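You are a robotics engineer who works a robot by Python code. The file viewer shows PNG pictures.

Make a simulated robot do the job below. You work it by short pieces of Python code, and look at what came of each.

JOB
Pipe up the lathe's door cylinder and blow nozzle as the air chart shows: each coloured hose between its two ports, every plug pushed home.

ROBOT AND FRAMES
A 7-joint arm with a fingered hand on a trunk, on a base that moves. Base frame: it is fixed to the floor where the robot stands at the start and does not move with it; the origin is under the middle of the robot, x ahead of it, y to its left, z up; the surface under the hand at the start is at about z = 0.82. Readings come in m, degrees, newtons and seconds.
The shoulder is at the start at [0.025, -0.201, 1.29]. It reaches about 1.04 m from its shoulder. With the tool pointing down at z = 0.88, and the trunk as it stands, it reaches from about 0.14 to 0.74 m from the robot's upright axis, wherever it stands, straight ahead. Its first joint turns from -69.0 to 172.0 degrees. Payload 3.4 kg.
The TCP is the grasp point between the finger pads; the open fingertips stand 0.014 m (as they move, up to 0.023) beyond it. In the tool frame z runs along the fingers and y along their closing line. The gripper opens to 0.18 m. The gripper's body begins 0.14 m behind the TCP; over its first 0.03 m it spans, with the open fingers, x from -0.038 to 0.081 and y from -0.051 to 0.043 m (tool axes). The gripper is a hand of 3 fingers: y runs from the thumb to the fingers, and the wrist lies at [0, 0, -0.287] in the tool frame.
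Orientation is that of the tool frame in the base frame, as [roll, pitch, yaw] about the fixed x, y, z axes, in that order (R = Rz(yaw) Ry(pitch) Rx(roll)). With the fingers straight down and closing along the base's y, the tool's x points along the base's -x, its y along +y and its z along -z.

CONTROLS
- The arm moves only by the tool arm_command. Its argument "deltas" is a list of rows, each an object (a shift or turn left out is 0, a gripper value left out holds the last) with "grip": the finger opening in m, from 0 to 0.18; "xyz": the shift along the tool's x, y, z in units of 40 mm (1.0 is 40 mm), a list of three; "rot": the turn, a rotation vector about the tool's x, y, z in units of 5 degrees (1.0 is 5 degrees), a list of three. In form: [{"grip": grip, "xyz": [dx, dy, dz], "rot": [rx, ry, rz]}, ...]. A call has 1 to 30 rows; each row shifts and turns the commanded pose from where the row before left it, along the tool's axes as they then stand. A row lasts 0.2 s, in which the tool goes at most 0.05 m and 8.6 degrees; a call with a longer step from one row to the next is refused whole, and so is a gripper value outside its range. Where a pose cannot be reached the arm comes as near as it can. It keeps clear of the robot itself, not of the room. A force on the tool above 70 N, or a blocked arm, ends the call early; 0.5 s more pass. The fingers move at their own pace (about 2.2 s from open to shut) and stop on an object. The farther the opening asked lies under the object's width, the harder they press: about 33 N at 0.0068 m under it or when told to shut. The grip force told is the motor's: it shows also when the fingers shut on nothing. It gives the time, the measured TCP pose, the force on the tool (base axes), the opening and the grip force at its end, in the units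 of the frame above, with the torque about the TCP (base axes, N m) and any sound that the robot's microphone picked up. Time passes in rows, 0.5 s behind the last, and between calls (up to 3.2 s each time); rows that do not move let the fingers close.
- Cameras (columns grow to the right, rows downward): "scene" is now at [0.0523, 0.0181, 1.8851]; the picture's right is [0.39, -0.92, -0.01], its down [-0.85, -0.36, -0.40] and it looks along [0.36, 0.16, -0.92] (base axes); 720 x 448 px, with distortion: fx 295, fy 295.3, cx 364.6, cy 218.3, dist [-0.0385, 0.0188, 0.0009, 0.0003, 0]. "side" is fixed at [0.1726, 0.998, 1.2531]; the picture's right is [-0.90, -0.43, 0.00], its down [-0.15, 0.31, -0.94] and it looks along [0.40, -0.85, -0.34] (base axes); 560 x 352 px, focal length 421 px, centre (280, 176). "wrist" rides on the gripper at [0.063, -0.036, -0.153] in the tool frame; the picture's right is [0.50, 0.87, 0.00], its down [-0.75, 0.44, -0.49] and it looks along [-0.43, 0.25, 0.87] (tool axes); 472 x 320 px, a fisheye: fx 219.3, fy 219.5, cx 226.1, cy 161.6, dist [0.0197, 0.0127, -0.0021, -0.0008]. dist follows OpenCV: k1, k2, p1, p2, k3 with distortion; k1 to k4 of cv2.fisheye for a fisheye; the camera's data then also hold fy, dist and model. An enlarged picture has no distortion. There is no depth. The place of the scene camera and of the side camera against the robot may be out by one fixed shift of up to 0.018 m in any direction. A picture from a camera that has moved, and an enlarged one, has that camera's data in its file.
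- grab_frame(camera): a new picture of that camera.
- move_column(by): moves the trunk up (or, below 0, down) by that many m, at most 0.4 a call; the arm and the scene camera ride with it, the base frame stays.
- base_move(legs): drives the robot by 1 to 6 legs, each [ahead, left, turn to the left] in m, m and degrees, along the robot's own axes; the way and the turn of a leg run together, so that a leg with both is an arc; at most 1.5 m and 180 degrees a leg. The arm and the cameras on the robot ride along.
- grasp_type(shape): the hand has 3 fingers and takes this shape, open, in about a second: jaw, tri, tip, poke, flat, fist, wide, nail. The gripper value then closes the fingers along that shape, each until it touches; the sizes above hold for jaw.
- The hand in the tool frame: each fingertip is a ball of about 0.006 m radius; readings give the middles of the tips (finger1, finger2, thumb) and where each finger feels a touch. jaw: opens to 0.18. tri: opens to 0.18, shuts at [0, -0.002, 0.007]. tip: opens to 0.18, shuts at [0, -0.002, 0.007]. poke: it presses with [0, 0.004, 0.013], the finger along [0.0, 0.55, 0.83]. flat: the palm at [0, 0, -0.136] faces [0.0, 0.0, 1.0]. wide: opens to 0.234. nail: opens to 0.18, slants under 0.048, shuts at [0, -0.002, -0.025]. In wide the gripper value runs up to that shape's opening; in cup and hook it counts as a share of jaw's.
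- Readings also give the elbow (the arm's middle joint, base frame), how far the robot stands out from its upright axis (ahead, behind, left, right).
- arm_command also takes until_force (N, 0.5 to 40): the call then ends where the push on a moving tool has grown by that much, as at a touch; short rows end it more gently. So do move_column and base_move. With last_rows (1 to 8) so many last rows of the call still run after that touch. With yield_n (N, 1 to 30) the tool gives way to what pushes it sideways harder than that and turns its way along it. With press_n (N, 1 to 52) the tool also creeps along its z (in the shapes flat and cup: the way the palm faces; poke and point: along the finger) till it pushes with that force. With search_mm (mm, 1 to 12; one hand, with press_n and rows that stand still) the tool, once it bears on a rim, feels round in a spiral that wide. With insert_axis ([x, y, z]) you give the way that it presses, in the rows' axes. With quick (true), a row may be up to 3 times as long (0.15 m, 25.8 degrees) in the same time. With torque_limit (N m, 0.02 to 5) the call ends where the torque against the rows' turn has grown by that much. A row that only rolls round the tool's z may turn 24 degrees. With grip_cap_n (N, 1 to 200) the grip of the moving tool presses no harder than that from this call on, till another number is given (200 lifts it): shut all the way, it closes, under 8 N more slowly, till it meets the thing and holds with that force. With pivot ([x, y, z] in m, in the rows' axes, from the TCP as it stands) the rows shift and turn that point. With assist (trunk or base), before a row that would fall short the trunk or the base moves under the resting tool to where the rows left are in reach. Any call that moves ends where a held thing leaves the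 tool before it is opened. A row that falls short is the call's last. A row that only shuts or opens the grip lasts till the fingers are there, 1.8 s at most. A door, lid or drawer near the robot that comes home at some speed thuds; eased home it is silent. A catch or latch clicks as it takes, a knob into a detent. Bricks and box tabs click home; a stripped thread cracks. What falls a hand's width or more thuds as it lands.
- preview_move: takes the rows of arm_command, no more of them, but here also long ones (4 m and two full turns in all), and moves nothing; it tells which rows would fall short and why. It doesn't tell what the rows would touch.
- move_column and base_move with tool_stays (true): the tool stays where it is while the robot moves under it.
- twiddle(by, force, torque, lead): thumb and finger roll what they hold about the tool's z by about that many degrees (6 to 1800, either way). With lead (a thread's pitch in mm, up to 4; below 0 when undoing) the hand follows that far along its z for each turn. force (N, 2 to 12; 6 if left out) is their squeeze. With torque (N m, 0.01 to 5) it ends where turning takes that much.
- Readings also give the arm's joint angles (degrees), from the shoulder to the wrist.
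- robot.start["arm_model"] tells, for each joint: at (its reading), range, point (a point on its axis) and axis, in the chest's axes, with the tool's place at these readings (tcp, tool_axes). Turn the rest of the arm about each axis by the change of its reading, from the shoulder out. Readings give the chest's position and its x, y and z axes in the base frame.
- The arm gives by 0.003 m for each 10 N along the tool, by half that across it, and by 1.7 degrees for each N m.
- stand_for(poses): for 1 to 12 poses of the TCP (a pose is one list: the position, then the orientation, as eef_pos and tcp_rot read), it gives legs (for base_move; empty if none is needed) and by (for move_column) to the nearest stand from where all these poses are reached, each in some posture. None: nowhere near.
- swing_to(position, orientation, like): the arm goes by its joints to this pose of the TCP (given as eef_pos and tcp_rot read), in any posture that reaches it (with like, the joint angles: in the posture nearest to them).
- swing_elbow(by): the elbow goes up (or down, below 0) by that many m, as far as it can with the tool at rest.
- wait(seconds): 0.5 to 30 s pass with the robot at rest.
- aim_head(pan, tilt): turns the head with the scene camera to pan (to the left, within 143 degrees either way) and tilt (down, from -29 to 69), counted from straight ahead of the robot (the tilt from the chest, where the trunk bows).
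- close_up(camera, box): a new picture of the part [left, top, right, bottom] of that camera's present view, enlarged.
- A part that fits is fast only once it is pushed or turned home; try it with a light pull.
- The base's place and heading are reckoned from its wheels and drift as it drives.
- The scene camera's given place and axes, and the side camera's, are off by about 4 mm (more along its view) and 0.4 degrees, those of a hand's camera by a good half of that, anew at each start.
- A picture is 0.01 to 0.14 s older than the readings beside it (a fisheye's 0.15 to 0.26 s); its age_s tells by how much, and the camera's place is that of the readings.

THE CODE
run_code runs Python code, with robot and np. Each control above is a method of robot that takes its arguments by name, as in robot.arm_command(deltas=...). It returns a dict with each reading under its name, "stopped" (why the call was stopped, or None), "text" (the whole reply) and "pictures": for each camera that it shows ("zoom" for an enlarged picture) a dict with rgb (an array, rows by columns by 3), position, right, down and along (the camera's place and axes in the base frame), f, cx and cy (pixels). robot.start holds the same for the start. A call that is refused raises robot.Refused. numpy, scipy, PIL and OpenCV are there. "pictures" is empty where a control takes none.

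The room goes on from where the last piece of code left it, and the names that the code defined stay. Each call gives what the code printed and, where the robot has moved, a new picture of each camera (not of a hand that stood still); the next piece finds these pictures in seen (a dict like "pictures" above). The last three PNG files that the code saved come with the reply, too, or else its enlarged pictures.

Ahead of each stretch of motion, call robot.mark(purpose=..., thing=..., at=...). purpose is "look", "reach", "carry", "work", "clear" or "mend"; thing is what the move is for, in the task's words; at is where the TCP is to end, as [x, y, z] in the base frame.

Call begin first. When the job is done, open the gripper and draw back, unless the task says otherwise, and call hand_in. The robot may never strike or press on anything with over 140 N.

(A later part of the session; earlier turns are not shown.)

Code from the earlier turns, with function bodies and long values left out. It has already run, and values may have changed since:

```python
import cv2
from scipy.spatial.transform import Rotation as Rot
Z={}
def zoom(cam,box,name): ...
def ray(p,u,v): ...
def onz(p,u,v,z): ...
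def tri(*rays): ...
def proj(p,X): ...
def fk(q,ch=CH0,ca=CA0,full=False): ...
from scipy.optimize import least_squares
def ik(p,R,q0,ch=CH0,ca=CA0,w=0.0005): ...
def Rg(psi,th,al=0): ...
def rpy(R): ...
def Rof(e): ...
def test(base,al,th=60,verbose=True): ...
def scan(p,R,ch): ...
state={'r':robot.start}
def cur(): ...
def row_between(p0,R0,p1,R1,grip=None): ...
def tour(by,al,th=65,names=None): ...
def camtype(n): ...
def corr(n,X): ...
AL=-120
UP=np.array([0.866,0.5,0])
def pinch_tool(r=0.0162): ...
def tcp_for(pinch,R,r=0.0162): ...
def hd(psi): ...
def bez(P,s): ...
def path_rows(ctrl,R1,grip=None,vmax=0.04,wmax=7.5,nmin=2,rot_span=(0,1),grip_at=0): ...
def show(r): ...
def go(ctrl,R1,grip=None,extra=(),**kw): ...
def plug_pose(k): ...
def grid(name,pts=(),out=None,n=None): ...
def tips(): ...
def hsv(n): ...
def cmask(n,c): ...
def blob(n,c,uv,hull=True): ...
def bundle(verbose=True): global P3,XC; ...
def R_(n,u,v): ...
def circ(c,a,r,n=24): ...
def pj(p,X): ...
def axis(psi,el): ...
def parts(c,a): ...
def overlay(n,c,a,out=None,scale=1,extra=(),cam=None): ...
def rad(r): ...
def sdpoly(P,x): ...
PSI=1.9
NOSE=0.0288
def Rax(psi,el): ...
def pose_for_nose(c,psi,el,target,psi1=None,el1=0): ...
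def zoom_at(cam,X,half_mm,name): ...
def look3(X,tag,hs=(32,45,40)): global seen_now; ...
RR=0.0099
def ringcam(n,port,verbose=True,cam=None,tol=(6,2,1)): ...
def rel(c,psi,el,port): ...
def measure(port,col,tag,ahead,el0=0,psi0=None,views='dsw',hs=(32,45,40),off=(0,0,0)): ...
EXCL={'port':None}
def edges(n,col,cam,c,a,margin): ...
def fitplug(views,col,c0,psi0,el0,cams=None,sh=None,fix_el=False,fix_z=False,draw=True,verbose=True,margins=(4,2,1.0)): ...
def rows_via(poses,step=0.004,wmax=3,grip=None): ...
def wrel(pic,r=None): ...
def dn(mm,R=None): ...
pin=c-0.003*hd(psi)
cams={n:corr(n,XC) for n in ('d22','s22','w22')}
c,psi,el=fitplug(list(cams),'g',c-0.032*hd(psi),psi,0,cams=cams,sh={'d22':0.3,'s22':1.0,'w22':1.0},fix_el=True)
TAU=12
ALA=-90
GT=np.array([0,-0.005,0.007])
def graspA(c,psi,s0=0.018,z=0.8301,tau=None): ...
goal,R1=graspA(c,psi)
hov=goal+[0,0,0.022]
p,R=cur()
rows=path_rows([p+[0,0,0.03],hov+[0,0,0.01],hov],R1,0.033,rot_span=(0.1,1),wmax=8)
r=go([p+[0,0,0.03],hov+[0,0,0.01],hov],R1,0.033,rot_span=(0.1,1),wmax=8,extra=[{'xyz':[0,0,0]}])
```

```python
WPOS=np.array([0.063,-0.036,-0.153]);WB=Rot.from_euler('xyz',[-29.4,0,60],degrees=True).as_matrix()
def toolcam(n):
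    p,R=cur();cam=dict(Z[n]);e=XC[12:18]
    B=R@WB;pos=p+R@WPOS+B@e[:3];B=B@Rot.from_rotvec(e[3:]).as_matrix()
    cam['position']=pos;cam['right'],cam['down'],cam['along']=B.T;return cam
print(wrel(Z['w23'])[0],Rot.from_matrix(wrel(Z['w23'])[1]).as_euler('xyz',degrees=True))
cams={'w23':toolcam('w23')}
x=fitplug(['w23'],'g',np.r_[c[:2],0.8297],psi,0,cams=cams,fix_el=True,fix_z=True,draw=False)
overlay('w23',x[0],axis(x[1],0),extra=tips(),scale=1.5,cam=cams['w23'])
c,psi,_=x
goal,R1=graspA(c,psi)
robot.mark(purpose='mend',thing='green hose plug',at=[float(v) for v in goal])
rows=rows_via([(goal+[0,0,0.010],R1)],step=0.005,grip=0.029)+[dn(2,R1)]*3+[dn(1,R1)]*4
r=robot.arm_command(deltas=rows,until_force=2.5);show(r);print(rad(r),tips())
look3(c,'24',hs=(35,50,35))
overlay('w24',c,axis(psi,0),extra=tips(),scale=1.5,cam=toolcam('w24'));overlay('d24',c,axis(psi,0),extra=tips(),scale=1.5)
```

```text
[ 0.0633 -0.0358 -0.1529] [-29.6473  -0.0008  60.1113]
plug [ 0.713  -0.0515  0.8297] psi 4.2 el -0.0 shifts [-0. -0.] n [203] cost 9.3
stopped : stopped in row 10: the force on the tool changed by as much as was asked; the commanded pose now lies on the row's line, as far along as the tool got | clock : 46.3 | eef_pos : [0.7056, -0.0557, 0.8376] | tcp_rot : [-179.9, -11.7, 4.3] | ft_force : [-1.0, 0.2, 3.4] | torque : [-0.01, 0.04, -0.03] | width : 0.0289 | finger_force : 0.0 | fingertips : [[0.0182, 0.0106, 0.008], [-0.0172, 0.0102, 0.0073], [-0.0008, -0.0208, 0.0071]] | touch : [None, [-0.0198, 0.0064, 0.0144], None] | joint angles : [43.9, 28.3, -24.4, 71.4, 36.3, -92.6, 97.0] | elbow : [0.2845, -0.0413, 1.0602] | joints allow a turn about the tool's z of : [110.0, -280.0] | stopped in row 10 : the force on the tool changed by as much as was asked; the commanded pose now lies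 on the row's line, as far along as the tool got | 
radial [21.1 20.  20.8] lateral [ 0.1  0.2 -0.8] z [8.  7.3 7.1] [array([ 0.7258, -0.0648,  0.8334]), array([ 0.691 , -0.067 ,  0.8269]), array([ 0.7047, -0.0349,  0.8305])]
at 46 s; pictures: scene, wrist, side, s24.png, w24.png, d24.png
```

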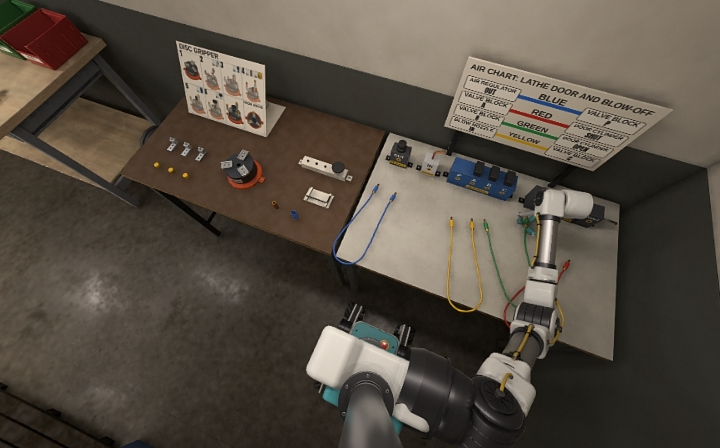

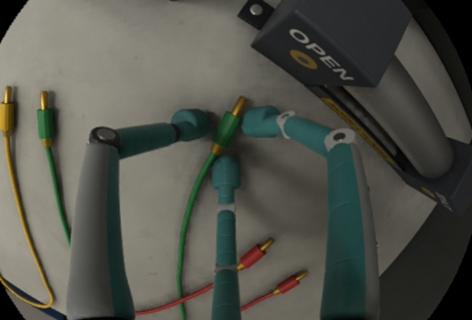

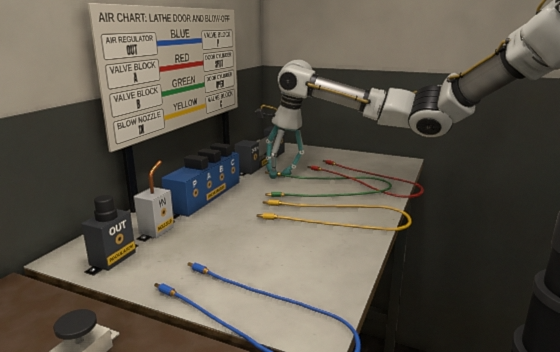

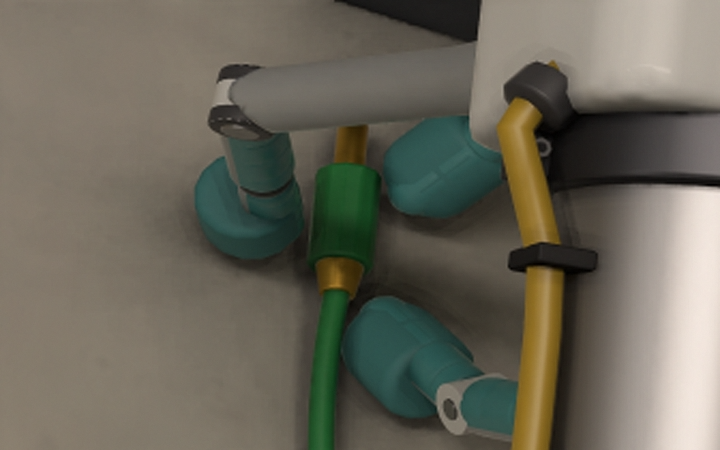

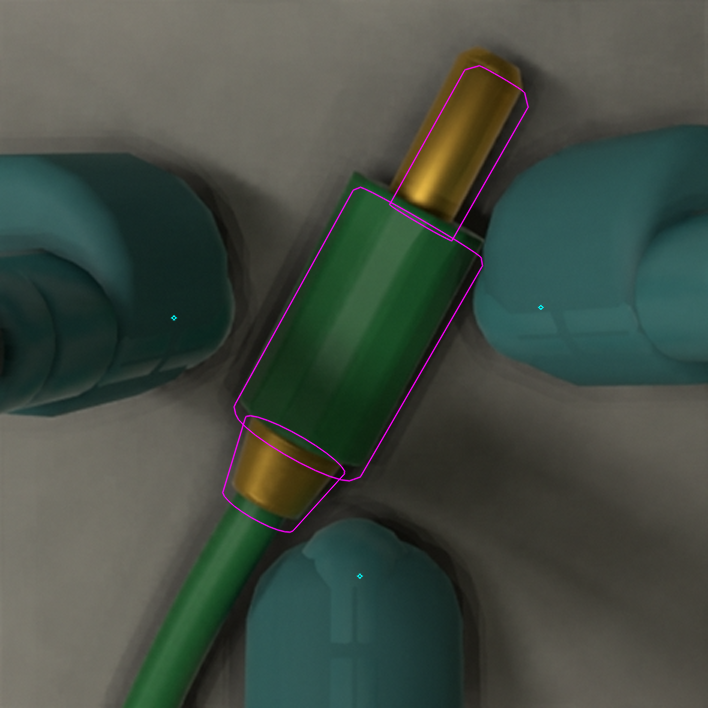

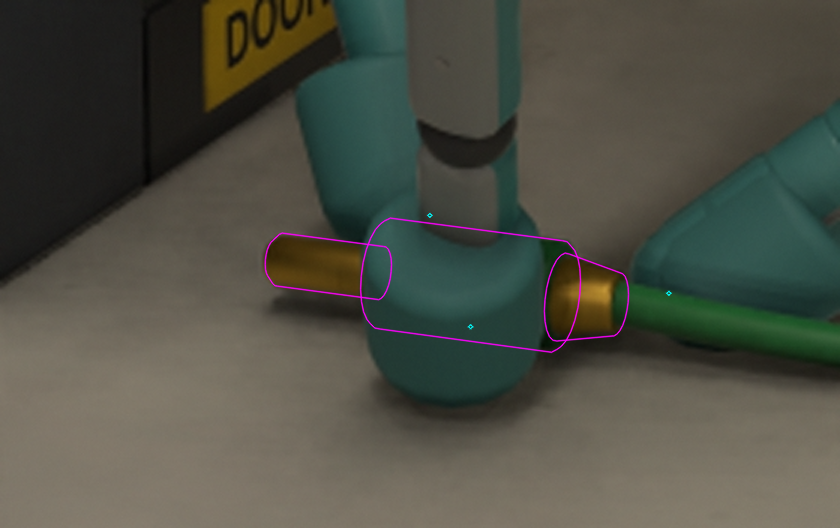

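```python
rows=[dict(dn(0.0),grip=0.0,xyz=[0,0,0.0001])]+[dn(0.5)]*5+[{'xyz':[0,0,0]}]*3
r=robot.arm_command(deltas=rows,grip_cap_n=6);show(r);print(rad(r),tips())
look3(c,'25',hs=(35,50,35))
cams={'w25':toolcam('w25'),'d25':corr('d25',XC),'s25':corr('s25',XC)}
x=fitplug(list(cams),'g',c,psi,0,cams=cams,sh={'d25':1.0,'s25':1.5})
def inhand(x):
    p,R=cur();c,a=x[0],axis(x[1],x[2]);l=np.cross([0,0,1],a);l/=np.linalg.norm(l);u=np.cross(a,l)
    for nm,t in zip(('f1','f2','th'),tips()):
        d=t-c;print(nm,'s %.1f left %.1f up %.1f'%(13-d@a*1000,d@l*1000,d@u*1000),end=' | ')
    at=R.T@a;print('tilt rel %.1f yaw rel %.1f'%(np.degrees(np.arcsin(at[2])),np.degrees(np.arctan2(-at[1],at[0]))))
inhand(x)
```

```text
stopped : None | clock : 48.9 | eef_pos : [0.7058, -0.0567, 0.8365] | tcp_rot : [180.0, -11.9, 4.4] | ft_force : [0.2, -1.1, 3.2] | mean force : [-1.08, -0.73, 3.12] | torque : [0.02, -0.03, -0.01] | width : 0.0167 | finger_force : 6.0 | fingertips : [[0.0091, 0.0059, 0.0053], [-0.0071, 0.0053, 0.0055], [0.0002, -0.0151, 0.0062]] | touch : [[0.0073, 0.0026, 0.0083], [-0.0074, 0.0007, 0.0071], [0.0001, -0.0116, 0.0072]] | joint angles : [43.9, 28.2, -24.4, 71.2, 36.2, -92.3, 96.9] | elbow : [0.2845, -0.0413, 1.0602] | joints allow a turn about the tool's z of : [110.0, -280.0] | 
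radial [10.8  8.8 15.1] lateral [0.6 1.  0.2] z [5.3 5.5 6.2] [array([ 0.7162, -0.0618,  0.8332]), array([ 0.7004, -0.0624,  0.8297]), array([ 0.7061, -0.0415,  0.8305])]
plug [ 0.7127 -0.0511  0.8299] psi 9.8 el 0.2 shifts [ 0.   0.  -1.   0.1 -1.1 -0.5] n [225, 130, 256] cost 26.4
f1 s 11.4 left -11.1 up 3.2 | f2 s 27.1 left -9.1 up -0.2 | th s 17.9 left 10.6 up 0.5 | tilt rel 11.7 yaw rel 5.5
at 49 s; pictures: scene, wrist, side, s25.png, w25.png, fit.png
```

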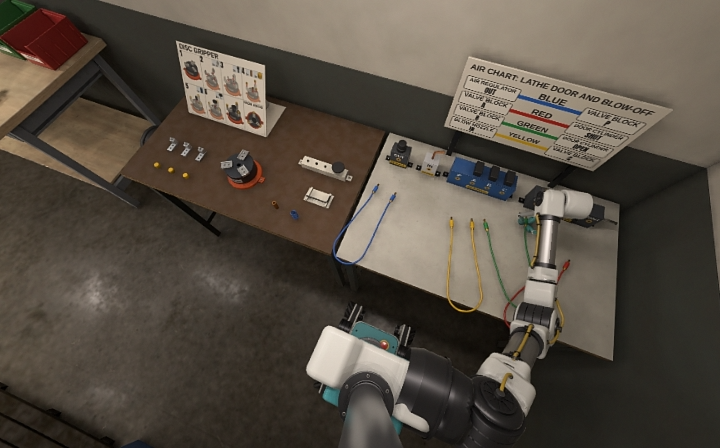

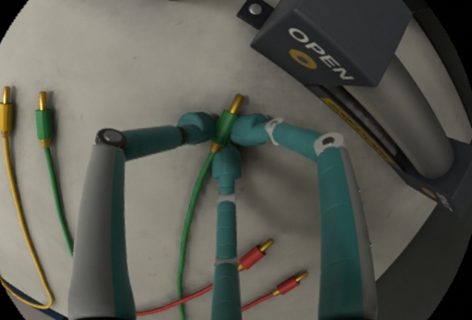

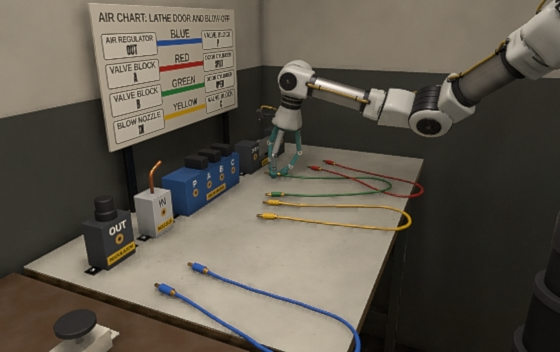

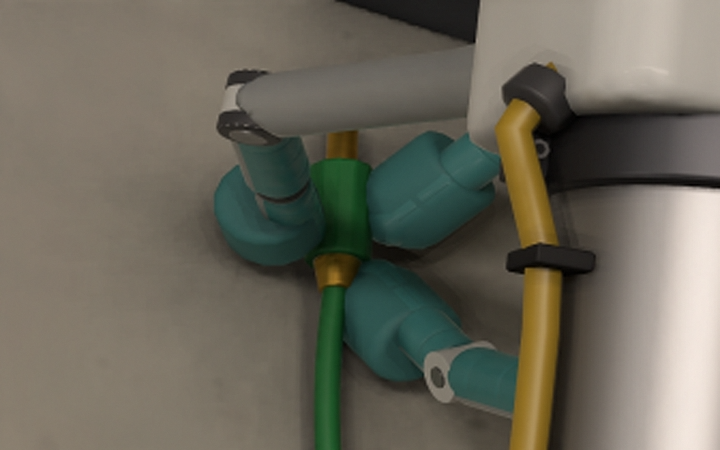

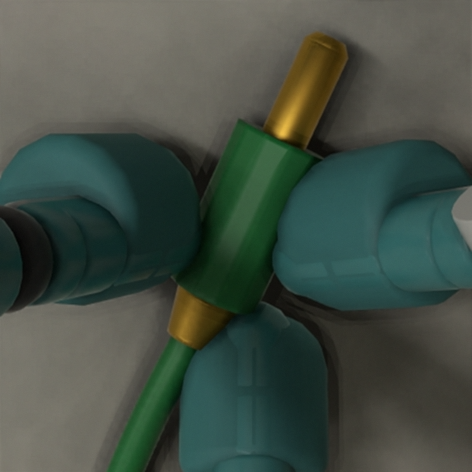

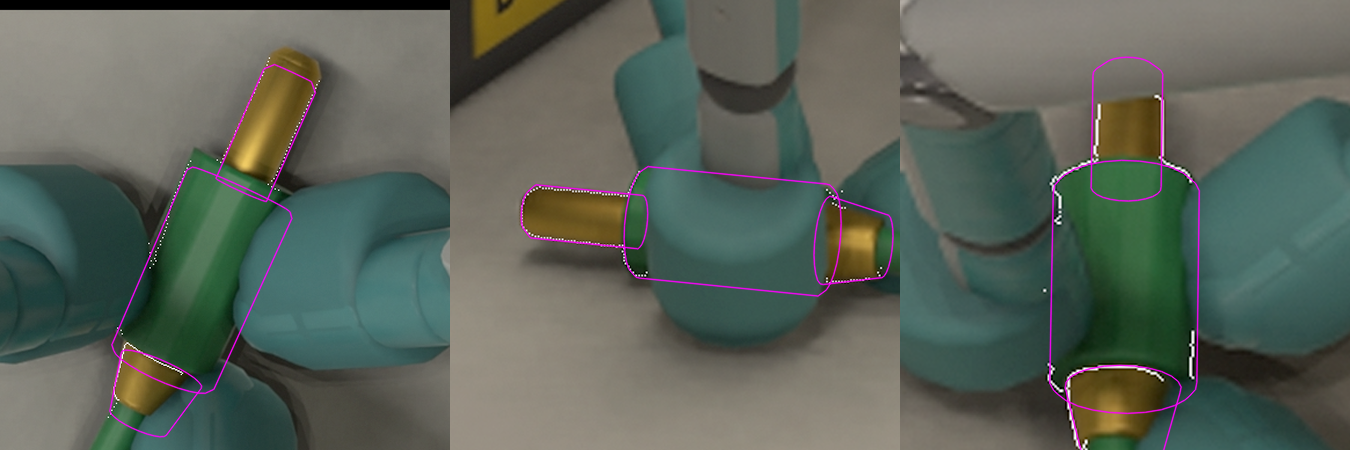

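```python
cams={'w25':toolcam('w25')}
xw=fitplug(['w25'],'g',x[0]+0.002*hd(9.8),9.8,0,cams=cams,fix_el=True,fix_z=True,draw=False);inhand(xw)
p,R=cur()
tgt=P3['OPEN']-0.010*hd(PSI)
goal,R1=pose_for_nose(xw[0],xw[1],0,tgt)
robot.mark(purpose='carry',thing='green hose plug to door cylinder OPEN',at=[float(v) for v in goal])
r=go([p+[0,0,0.03],goal-0.012*hd(PSI),goal],R1,vmax=0.010,extra=[{'xyz':[0,0,0]}]);print(rad(r))
EXCL['port']='OPEN'
def measure(port,col,tag,ahead,el0=0,psi0=None,views='dsw',hs=(32,45,42),off=(0,0,0),shw=1.0):
    EXCL['port']=port
    tgt=P3[port]+ahead*hd(PSI)+np.array(off);psi0=PSI if psi0 is None else psi0
    look3(tgt-0.01*hd(PSI),tag,hs)
    cams={};sh={}
    for v in views:
        n=v+tag
        try: cams[n]=ringcam(n,port,cam=toolcam(n) if v=='w' else None);sh[n]=0.5 if v=='w' else 0.2
        except Exception as e: print(n,'no ring');cams[n]=toolcam(n) if v=='w' else corr(n,XC);sh[n]={'w':1.5,'s':1.0,'d':0.3}[v]
    x=fitplug(list(cams),col,tgt-NOSE*axis(psi0,el0),psi0,el0,cams=cams,sh=sh);rel(*x,port);inhand(x)
    return x,cams
x,cams=measure('OPEN','g','26',-0.010,0)
```

```text
plug [ 0.7126 -0.0512  0.8299] psi 10.2 el -0.0 shifts [-0.  0.] n [220] cost 6.8
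f1 s 11.3 left -11.1 up 3.2 | f2 s 26.9 left -8.9 up -0.3 | th s 17.6 left 10.7 up 0.5 | tilt rel 11.8 yaw rel 6.0
stopped : None | clock : 50.9 | eef_pos : [0.7325, -0.063, 0.8754] | tcp_rot : [179.9, -11.7, -3.8] | ft_force : [-0.3, 0.8, 0.5] | torque : [0.02, 0.03, 0.0] | width : 0.0161 | finger_force : 6.2 | fingertips : [[0.0089, 0.0055, 0.0063], [-0.0071, 0.0053, 0.0055], [0.0002, -0.0163, 0.0067]] | touch : [[0.0073, 0.0008, 0.008], [-0.0082, 0.0007, 0.0072], [-0.0001, -0.0116, 0.0078]] | joint angles : [50.4, 25.9, -24.5, 65.4, 33.7, -94.6, 102.9] | elbow : [0.3171, -0.0294, 1.0849] | joints allow a turn about the tool's z of : [100.0, -290.0] | 
  rows 9 err mm [-0.4  0.1 -3.4] rot err [-0.08  0.21  0.11]
radial [10.5  8.8 16.3] lateral [0.3 1.  0.2] z [6.3 5.5 6.7]
d26 ring shift mm [-0.06 -0.24 -0.07] n 223 223 rms 0.08
s26 ring shift mm [ 0.16  0.48 -0.4 ] n 114 195 rms 0.53
w26 ring shift mm [ 1.7  -1.48 -0.21] n 185 185 rms 0.34
plug [ 0.741  -0.0564  0.8714] psi 4.0 el 9.8 shifts [-0.   0.   0.  -0.  -0.1  0.2] n [137, 162, 138] cost 31.2
nose rel. port: ahead -9.7 left 3.2 up 4.0 mm; yaw 2.1 pitch 9.8
f1 s 12.8 left -12.8 up -0.4 | f2 s 28.7 left -10.5 up -0.1 | th s 18.5 left 9.9 up -1.6 | tilt rel 1.8 yaw rel 7.7
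at 51 s; pictures: scene, wrist, side, s26.png, w26.png, fit.png
```

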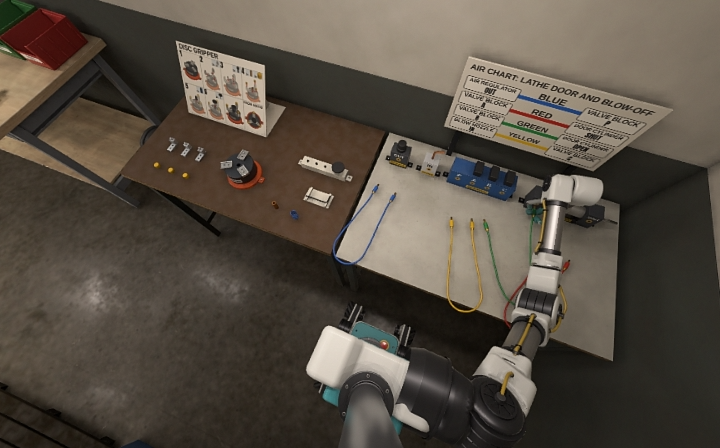

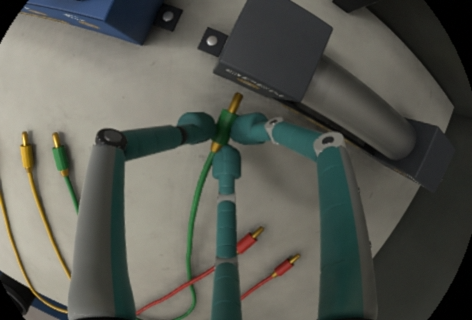

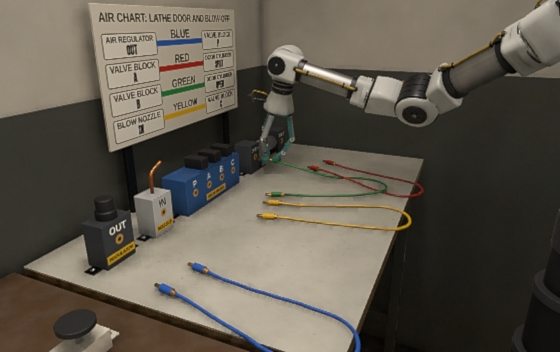

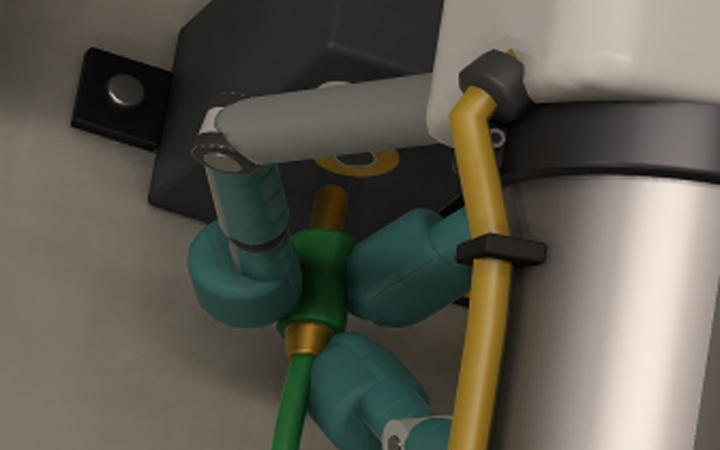

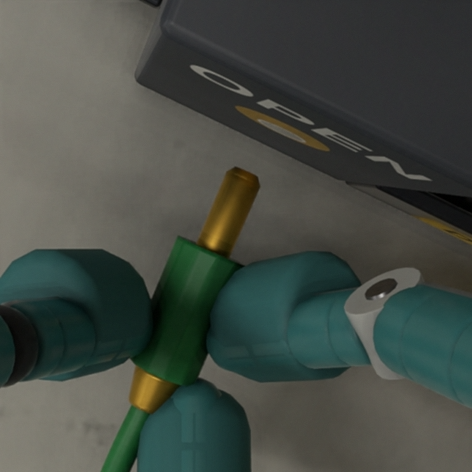

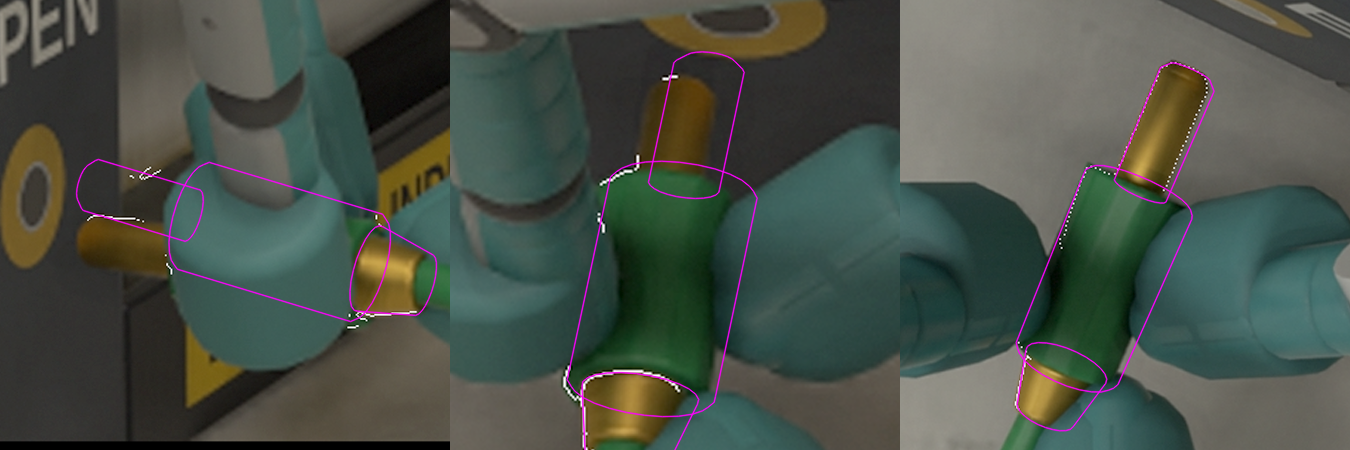

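```python
from scipy.optimize import minimize
def coarse(views,col,c0,psi0,el0,cams,fix_el=False,fix_z=False,reach=9):
    S=[];rng=np.random.default_rng(0)
    for n in views:
        cam=cams[n];s=cam['f']/np.linalg.norm(c0-cam['position'])/1000
        k=int(max(1,s*0.5));m=(cmask(n,col)|cmask(n,'brass')).astype(np.uint8)
        m=cv2.morphologyEx(m,cv2.MORPH_OPEN,np.ones((2*k+1,2*k+1),np.uint8))
        v,u=np.nonzero(m);E=np.c_[u,v].astype(float)
        if len(E)>4000:E=E[rng.choice(len(E),4000,replace=False)]
        if len(E)==0:continue
        a=axis(psi0,el0);ok=np.min([sdpoly(pj(cam,P),E) for P in parts(c0,a)],axis=0)<reach*s
        if EXCL['port']: ok&=sdpoly(pj(cam,circ(P3[EXCL['port']],hd(PSI),RR,32)),E)>0.6*s
        E=E[ok]
        if len(E)>250:E=E[rng.choice(len(E),250,replace=False)]
        if len(E):S.append((cam,s,E,cmask(n,'brass')[E[:,1].astype(int),E[:,0].astype(int)]))
    def res(y):
        c=c0+y[:3]/1000;a=axis(psi0+2*y[3],el0+2*y[4]);pr=parts(c,a)+[np.r_[circ(c-0.021*a,a,0.0032,12),circ(c-0.036*a+[0,0,-0.001],a,0.005,12)]];r=[]
        for cam,s,E,br in S:
            D=np.array([sdpoly(pj(cam,P),E) for P in pr])/s
            d=D.min(0) if col=='y' else np.where(br,D[[1,2]].min(0),D[[0,3]].min(0))
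            d=np.maximum(d+0.3,0);r.append(np.sqrt(np.log1p((d/1.5)**2))*np.sqrt(100/250))
        r.append(y*np.array([.04,.04,50 if fix_z else .04,.06,50 if fix_el else .06]))
        return np.concatenate(r)
    s=least_squares(res,np.zeros(5),jac=lambda y:np.array([(res(y+0.1*e)-res(y-0.1*e))/0.2 for e in np.eye(5)]).T,max_nfev=40);y=s.x
    return c0+y[:3]/1000,psi0+2*y[3],el0+2*y[4]
def fit2(cams,col,c0,psi0,el0,sh=None,fix_el=False,fix_z=False,draw=True):
    x=coarse(list(cams),col,c0,psi0,el0,cams,fix_el,fix_z)
    return fitplug(list(cams),col,*x,cams=cams,sh=sh,fix_el=fix_el,fix_z=fix_z,draw=draw,margins=(2.5,1.5,1.0))
x=fit2(cams,'g',tgt-NOSE*hd(PSI),PSI,0,sh={'d26':0.2,'s26':0.4,'w26':0.7});rel(*x,'OPEN');inhand(x)
```

```text
plug [ 0.7412 -0.0568  0.8683] psi 2.9 el -0.7 shifts [-0.1 -0.   0.1  0.1 -0.3  0.5] n [116, 184, 152] cost 21.2
nose rel. port: ahead -9.1 left 2.2 up -4.3 mm; yaw 1.0 pitch -0.7
f1 s 12.8 left -12.4 up 2.8 | f2 s 28.4 left -10.3 up 0.1 | th s 18.6 left 10.3 up 0.5 | tilt rel 12.3 yaw rel 6.9
at 51 s; pictures: fit.png
```

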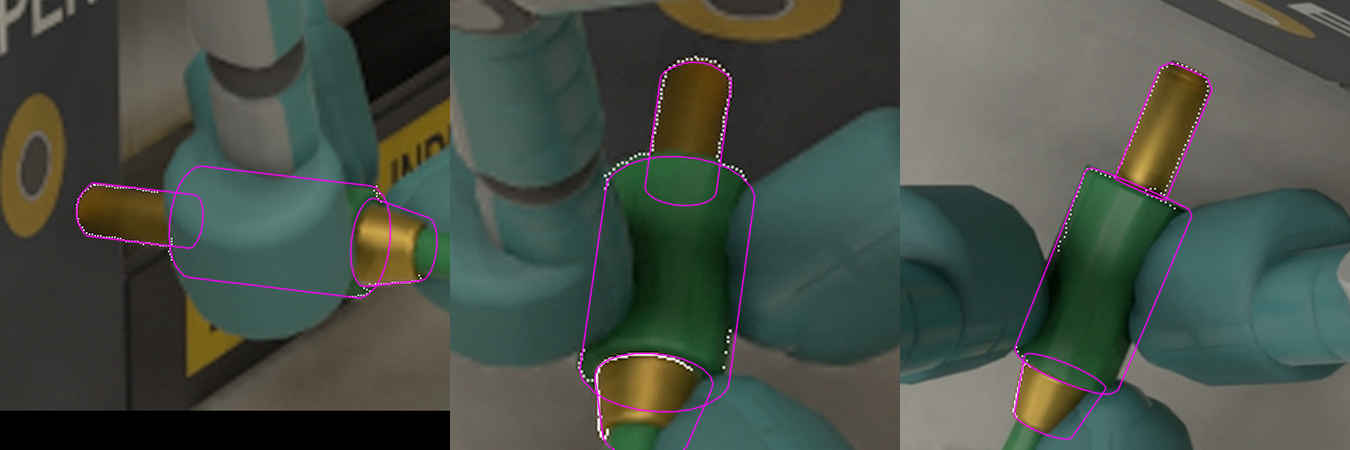

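```python
def ringcam(n,port,verbose=True,cam=None,tol=(5,1.5,0.7)):
    cam=dict(cam or corr(n,XC));X=P3[port];s=cam['f']/np.linalg.norm(X-cam['position'])/1000
    m=cmask(n,'brass').astype(np.uint8)
    P=pj(cam,circ(X,hd(PSI),RR,48));uv=pj(cam,X)[0]
    k=int(max(2,s*0.8));teal=cv2.dilate(cv2.morphologyEx(cmask(n,'teal').astype(np.uint8),cv2.MORPH_OPEN,np.ones((3,3),np.uint8)),np.ones((2*k+1,2*k+1),np.uint8))>0
    cs,_=cv2.findContours(m,cv2.RETR_EXTERNAL,cv2.CHAIN_APPROX_NONE)
    cs=[x for x in cs if cv2.contourArea(x)>3*s*s]
    E=np.vstack([x[:,0] for x in cs]);E=E[~teal[E[:,1],E[:,0]]]
    g=cv2.GaussianBlur(m.astype(np.float32),(0,0),max(1.5,0.3*s));gx=cv2.Sobel(g,cv2.CV_32F,1,0);gy=cv2.Sobel(g,cv2.CV_32F,0,1)
    N=-np.c_[gx[E[:,1],E[:,0]],gy[E[:,1],E[:,0]]];N/=np.linalg.norm(N,axis=1)[:,None]+1e-9;E=E.astype(float)
    d=np.zeros(2);off=-0.45
    for t in tol:
        Q=P+d*s;sd=sdpoly(Q,E);G=np.c_[sdpoly(Q,E+[1,0])-sd,sdpoly(Q,E+[0,1])-sd]
        E2=E[(abs(sd-off)/s<t)&((G*N).sum(1)>0.75)]
        if len(E2)<8*s: raise ValueError('ring hidden')
        o=least_squares(lambda d:(sdpoly(P+d*s,E2)-off)/s/0.2,d,loss='cauchy',jac=lambda d:np.array([(sdpoly(P+(d+0.02*e)*s,E2)-sdpoly(P+(d-0.02*e)*s,E2))/s/0.2/0.04 for e in np.eye(2)]).T);d=o.x
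    cam['cx']+=d[0]*s;cam['cy']+=d[1]*s
    if verbose:print(n,'ring shift mm',np.round(d,2),'arc mm %.0f'%(len(E2)/s),'rms %.2f'%(0.2*np.sqrt(np.mean(o.fun**2))))
    return cam
for n in ('d26','s26','w26'): ringcam(n,'OPEN',cam=toolcam(n) if n[0]=='w' else None)
def measure(port,col,tag,ahead,el0=0,psi0=None,views='dsw',hs=(32,45,42),off=(0,0,0),look=True):
    EXCL['port']=port
    tgt=P3[port]+ahead*hd(PSI)+np.array(off);psi0=PSI if psi0 is None else psi0
    if look:look3(tgt-0.01*hd(PSI),tag,hs)
    cams={};sh={}
    for v in views:
        n=v+tag
        try: cams[n]=ringcam(n,port,cam=toolcam(n) if v=='w' else None);sh[n]={'w':0.5,'s':0.3,'d':0.15}[v]
        except Exception as e: print(n,'no ring');cams[n]=toolcam(n) if v=='w' else corr(n,XC);sh[n]={'w':1.5,'s':0.8,'d':0.3}[v]
    x=fit2(cams,col,tgt-NOSE*axis(psi0,el0),psi0,el0,sh=sh);rel(*x,port);inhand(x)
    return x,cams
goal,R1=pose_for_nose(*x,P3['OPEN']-0.003*hd(PSI))
robot.mark(purpose='work',thing='green hose plug into door cylinder OPEN',at=[float(v) for v in goal])
r=go([goal],R1,vmax=0.003,extra=[{'xyz':[0,0,0]}]);print(rad(r))
x,cams=measure('OPEN','g','27',-0.003,0)
```

```text
d26 ring shift mm [-0.06 -0.24] arc mm 43 rms 0.06
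s26 ring shift mm [0.01 0.19] arc mm 30 rms 0.12
w26 ring shift mm [ 1.68 -2.79] arc mm 9 rms 0.16
stopped : None | clock : 52.0 | eef_pos : [0.7389, -0.0645, 0.8802] | tcp_rot : [-179.8, -12.4, -5.1] | ft_force : [0.5, 0.3, 0.4] | torque : [-0.02, -0.03, -0.01] | width : 0.0161 | finger_force : 6.3 | fingertips : [[0.0089, 0.0055, 0.0063], [-0.0071, 0.0053, 0.0055], [0.0002, -0.0163, 0.0067]] | touch : [[0.0079, 0.0014, 0.0083], [-0.0087, 0.0016, 0.0068], [-0.0001, -0.012, 0.0078]] | joint angles : [51.2, 25.5, -24.4, 64.5, 33.2, -94.0, 103.7] | elbow : [0.3176, -0.0256, 1.0879] | joints allow a turn about the tool's z of : [100.0, -290.0] | 
  rows 4 err mm [ 0.5 -0.1  0.9] rot err [ 0.21 -0.07 -0.25]
radial [10.5  8.8 16.3] lateral [0.3 1.  0.2] z [6.3 5.5 6.7]
d27 ring shift mm [-0.06 -0.23] arc mm 35 rms 0.07
s27 ring shift mm [0.24 0.09] arc mm 47 rms 0.12
w27 ring shift mm [ 2.21 -1.71] arc mm 16 rms 0.33
plug [ 0.7474 -0.0585  0.873 ] psi 1.8 el 0.3 shifts [-0.   0.   0.2 -0.  -0.6  0.1] n [103, 226, 151] cost 22.0
nose rel. port: ahead -3.0 left -0.2 up 0.9 mm; yaw -0.1 pitch 0.3
f1 s 12.3 left -12.4 up 2.9 | f2 s 28.0 left -10.3 up 0.4 | th s 18.1 left 10.3 up 0.8 | tilt rel 12.0 yaw rel 7.0
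at 52 s; pictures: scene, wrist, side, s27.png, w27.png, fit.png
```

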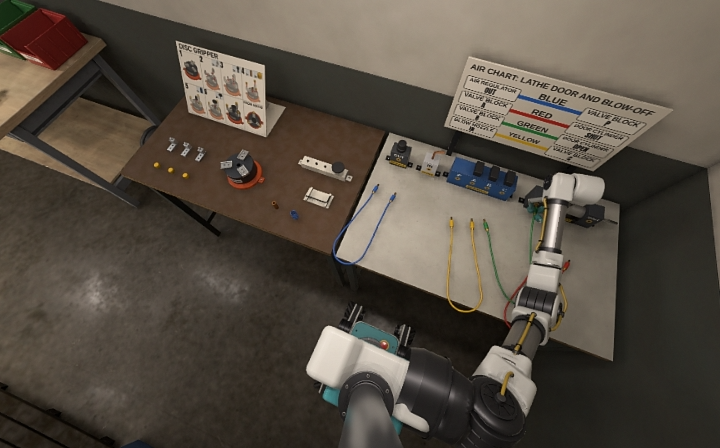

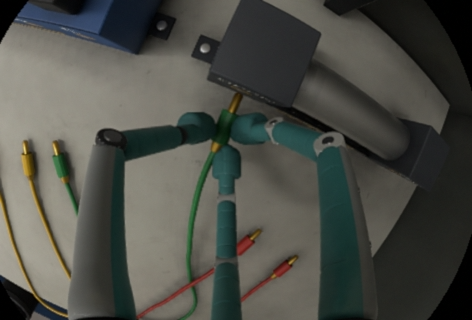

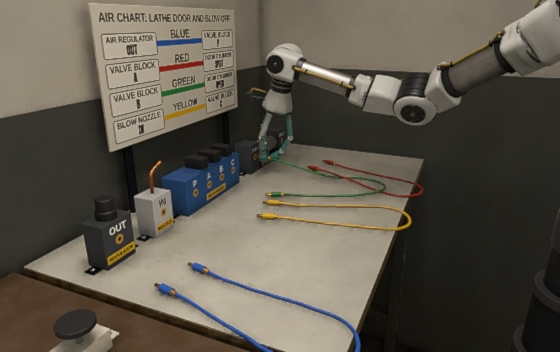

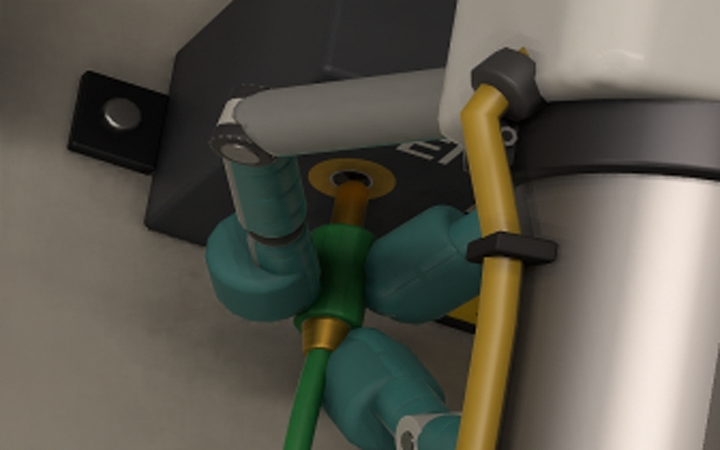

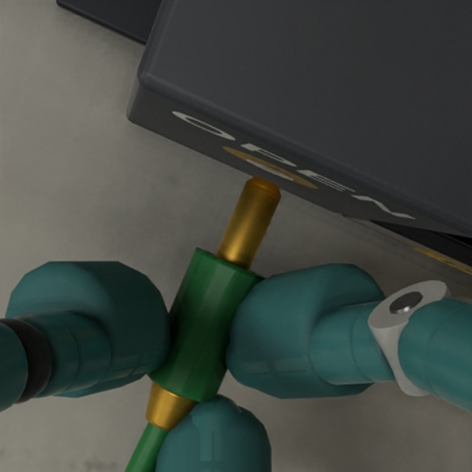

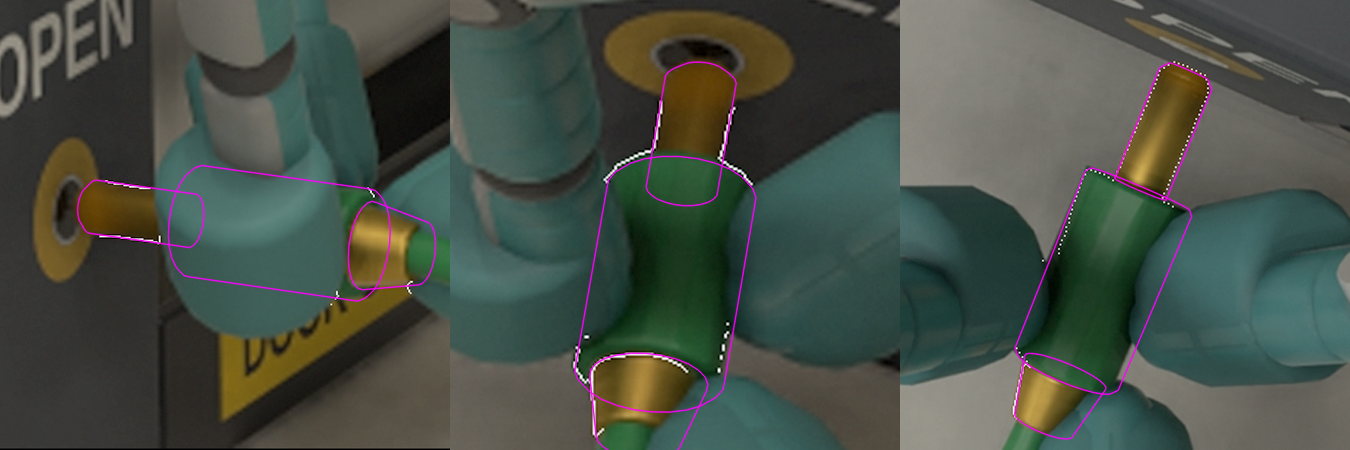

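```python
def link_gap(p,R,port,tip=None):
    tip=np.array(state['r']['fingertips'][0] if tip is None else tip)
    pts=[tip,tip+0.026*UP+[0,0,-0.0285],tip+0.031*UP+[0,0,-0.0415]]
    return [round(float((P3[port]-(p+R@t))@hd(PSI))*1000-6.5,1) for t in pts]
p,R=cur();print('gaps',link_gap(p,R,'OPEN'))
a=hd(PSI)
g1,R1=pose_for_nose(*x,P3['OPEN']-0.0015*a+[0,0,0.0001])
robot.mark(purpose='work',thing='green hose plug into door cylinder OPEN',at=[float(v) for v in g1+0.007*a])
r=robot.arm_command(deltas=rows_via([(g1,R1),(g1+0.007*a,R1)],step=0.002)+[{'xyz':[0,0,0]}]*2,until_force=3);show(r);print(rad(r))
p,R=cur();print('gaps',link_gap(p,R,'OPEN'))
x,cams=measure('OPEN','g','28',0.005,0)
```

```text
gaps [24.6, 10.5, 9.4]
stopped : None | clock : 53.6 | eef_pos : [0.7465, -0.0647, 0.8795] | tcp_rot : [-179.8, -12.4, -5.1] | ft_force : [-2.8, 0.4, -0.6] | mean force : [-3.06, 0.45, -0.4] | torque : [-0.01, 0.04, 0.06] | width : 0.0161 | finger_force : 5.2 | fingertips : [[0.0089, 0.0055, 0.0063], [-0.0071, 0.0053, 0.0055], [0.0002, -0.0163, 0.0067]] | touch : [[0.0076, 0.0012, 0.0084], [-0.0075, 0.0011, 0.0073], [-0.0002, -0.0125, 0.0072]] | joint angles : [52.7, 24.8, -25.1, 61.6, 33.1, -93.0, 103.0] | elbow : [0.324, -0.0208, 1.0917] | joints allow a turn about the tool's z of : [90.0, -290.0] | 
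radial [10.5  8.8 16.3] lateral [0.3 1.  0.2] z [6.3 5.5 6.7]
gaps [17.0, 2.9, 1.8]
d28 ring shift mm [-0.06 -0.25] arc mm 34 rms 0.08
s28 ring shift mm [0.17 0.09] arc mm 49 rms 0.22
w28 no ring
plug [ 0.7561 -0.0594  0.8703] psi 3.2 el 1.7 shifts [-0.  -0.  -0.   0.1  0.1  0.2] n [34, 191, 172] cost 29.7
nose rel. port: ahead 5.7 left -0.7 up -1.1 mm; yaw 1.3 pitch 1.7
f1 s 13.6 left -11.6 up 4.9 | f2 s 29.3 left -9.2 up 2.8 | th s 18.8 left 11.2 up 2.9 | tilt rel 10.5 yaw rel 8.4
at 54 s; pictures: scene, wrist, side, s28.png, w28.png, fit.png
```

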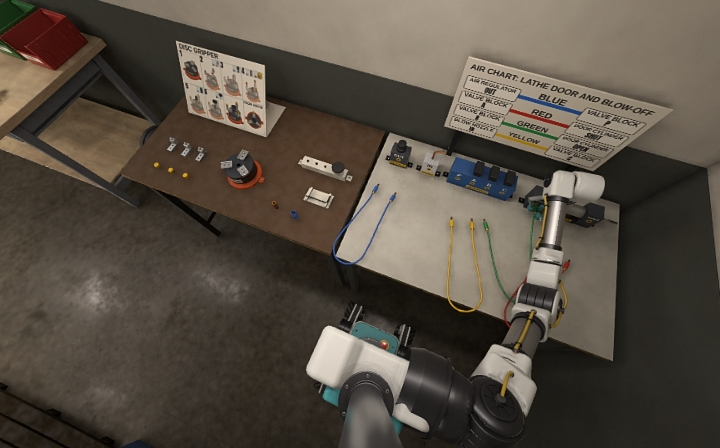

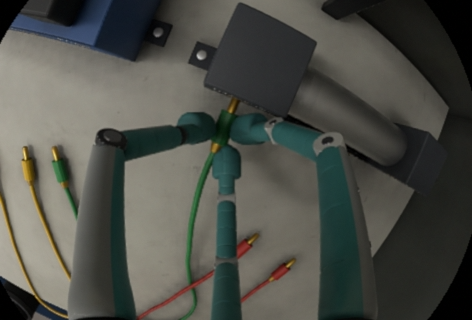

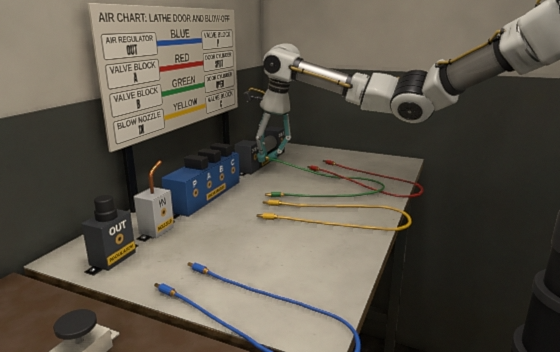

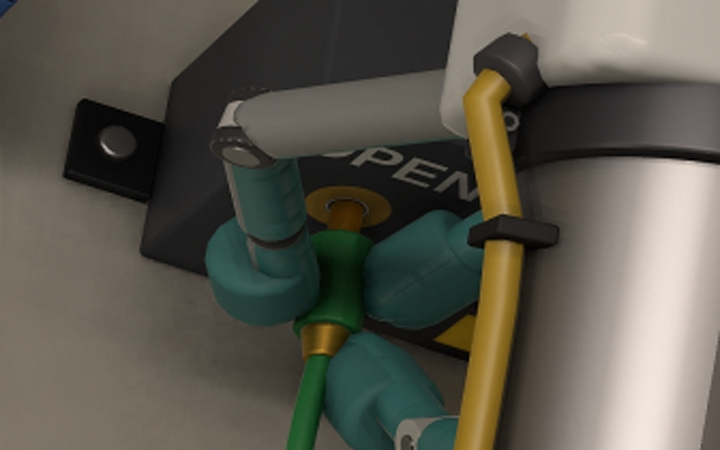

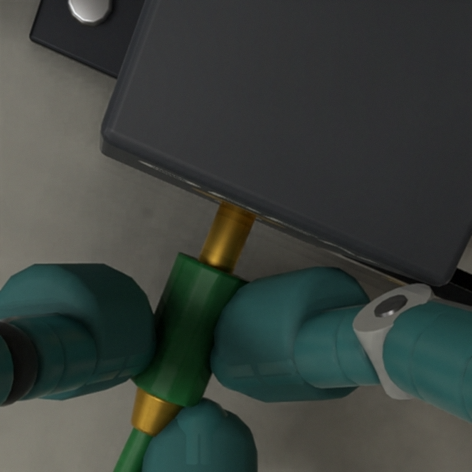

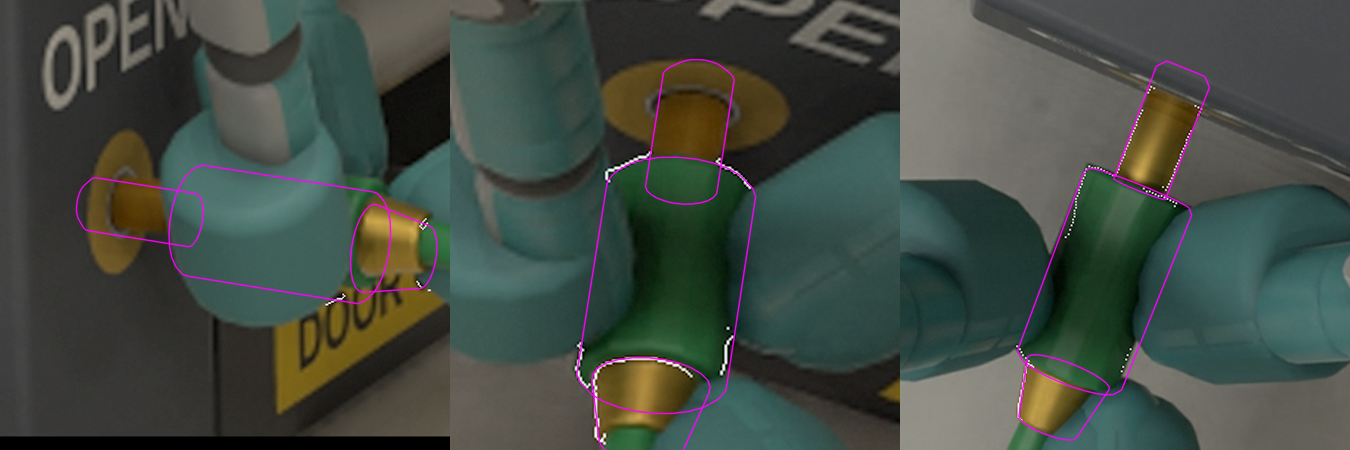

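```python
def lean_poses(G,deg,adv,n,p=None,R=None):
    if p is None:p,R=cur()
    l=hd(PSI+90);out=[]
    for i in range(1,n+1):
        dR=Rot.from_rotvec(-l*np.radians(deg)*i/n).as_matrix()
        out.append((G+dR@(p-G)+hd(PSI)*adv*i/n,dR@R))
    return out
p,R=cur();G=p+R@np.array([0.0,-0.0055,0.0068]);print(G,P3['OPEN'])
ps=lean_poses(G,13,0.002,5)
robot.mark(purpose='work',thing='green hose plug into door cylinder OPEN',at=[float(v) for v in ps[-1][0]])
r=robot.arm_command(deltas=rows_via(ps,step=0.004)+[{'xyz':[0,0,0]}]*2,until_force=6);show(r);print(rad(r))
p,R=cur();print('gaps',link_gap(p,R,'OPEN'))
x,cams=measure('OPEN','g','29',0.006,0)
```

```text
[ 0.7484 -0.0593  0.8729] [ 0.7791 -0.0573  0.8723]
stopped : None | clock : 55.2 | eef_pos : [0.7468, -0.0639, 0.8779] | tcp_rot : [-178.3, -24.9, -5.3] | ft_force : [-3.3, -0.3, -0.7] | mean force : [-3.12, 0.02, -0.95] | torque : [-0.01, 0.04, 0.05] | width : 0.0186 | finger_force : 5.6 | fingertips : [[0.0089, 0.0055, 0.0063], [-0.0088, 0.0065, 0.0063], [-0.0002, -0.0147, 0.0061]] | touch : [[0.0086, 0.0016, 0.0119], [-0.0075, 0.0014, 0.007], [0.0001, -0.0117, 0.0072]] | joint angles : [40.6, 28.1, -19.5, 78.1, 30.2, -84.9, 106.0] | elbow : [0.2721, -0.0429, 1.0433] | joints allow a turn about the tool's z of : [120.0, -300.0] | 
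radial [10.5 10.9 14.7] lateral [ 0.3  1.2 -0.2] z [6.3 6.3 6.1]
gaps [16.0, 9.2, 11.1]
d29 ring shift mm [-0.07 -0.25] arc mm 35 rms 0.07
s29 no ring
w29 ring shift mm [-0.16 -1.68] arc mm 30 rms 0.15
plug [ 0.7564 -0.0592  0.8669] psi 1.5 el -9.0 shifts [-0.  -0.  -1.3  0.7  0.5  0.3] n [48, 191, 163] cost 30.4
nose rel. port: ahead 5.7 left -1.3 up -9.8 mm; yaw -0.4 pitch -9.0
f1 s 14.0 left -11.0 up 8.8 | f2 s 28.7 left -10.1 up -1.1 | th s 19.6 left 10.1 up 4.8 | tilt rel 33.9 yaw rel 6.9
at 55 s; pictures: scene, wrist, side, s29.png, w29.png, fit.png
```

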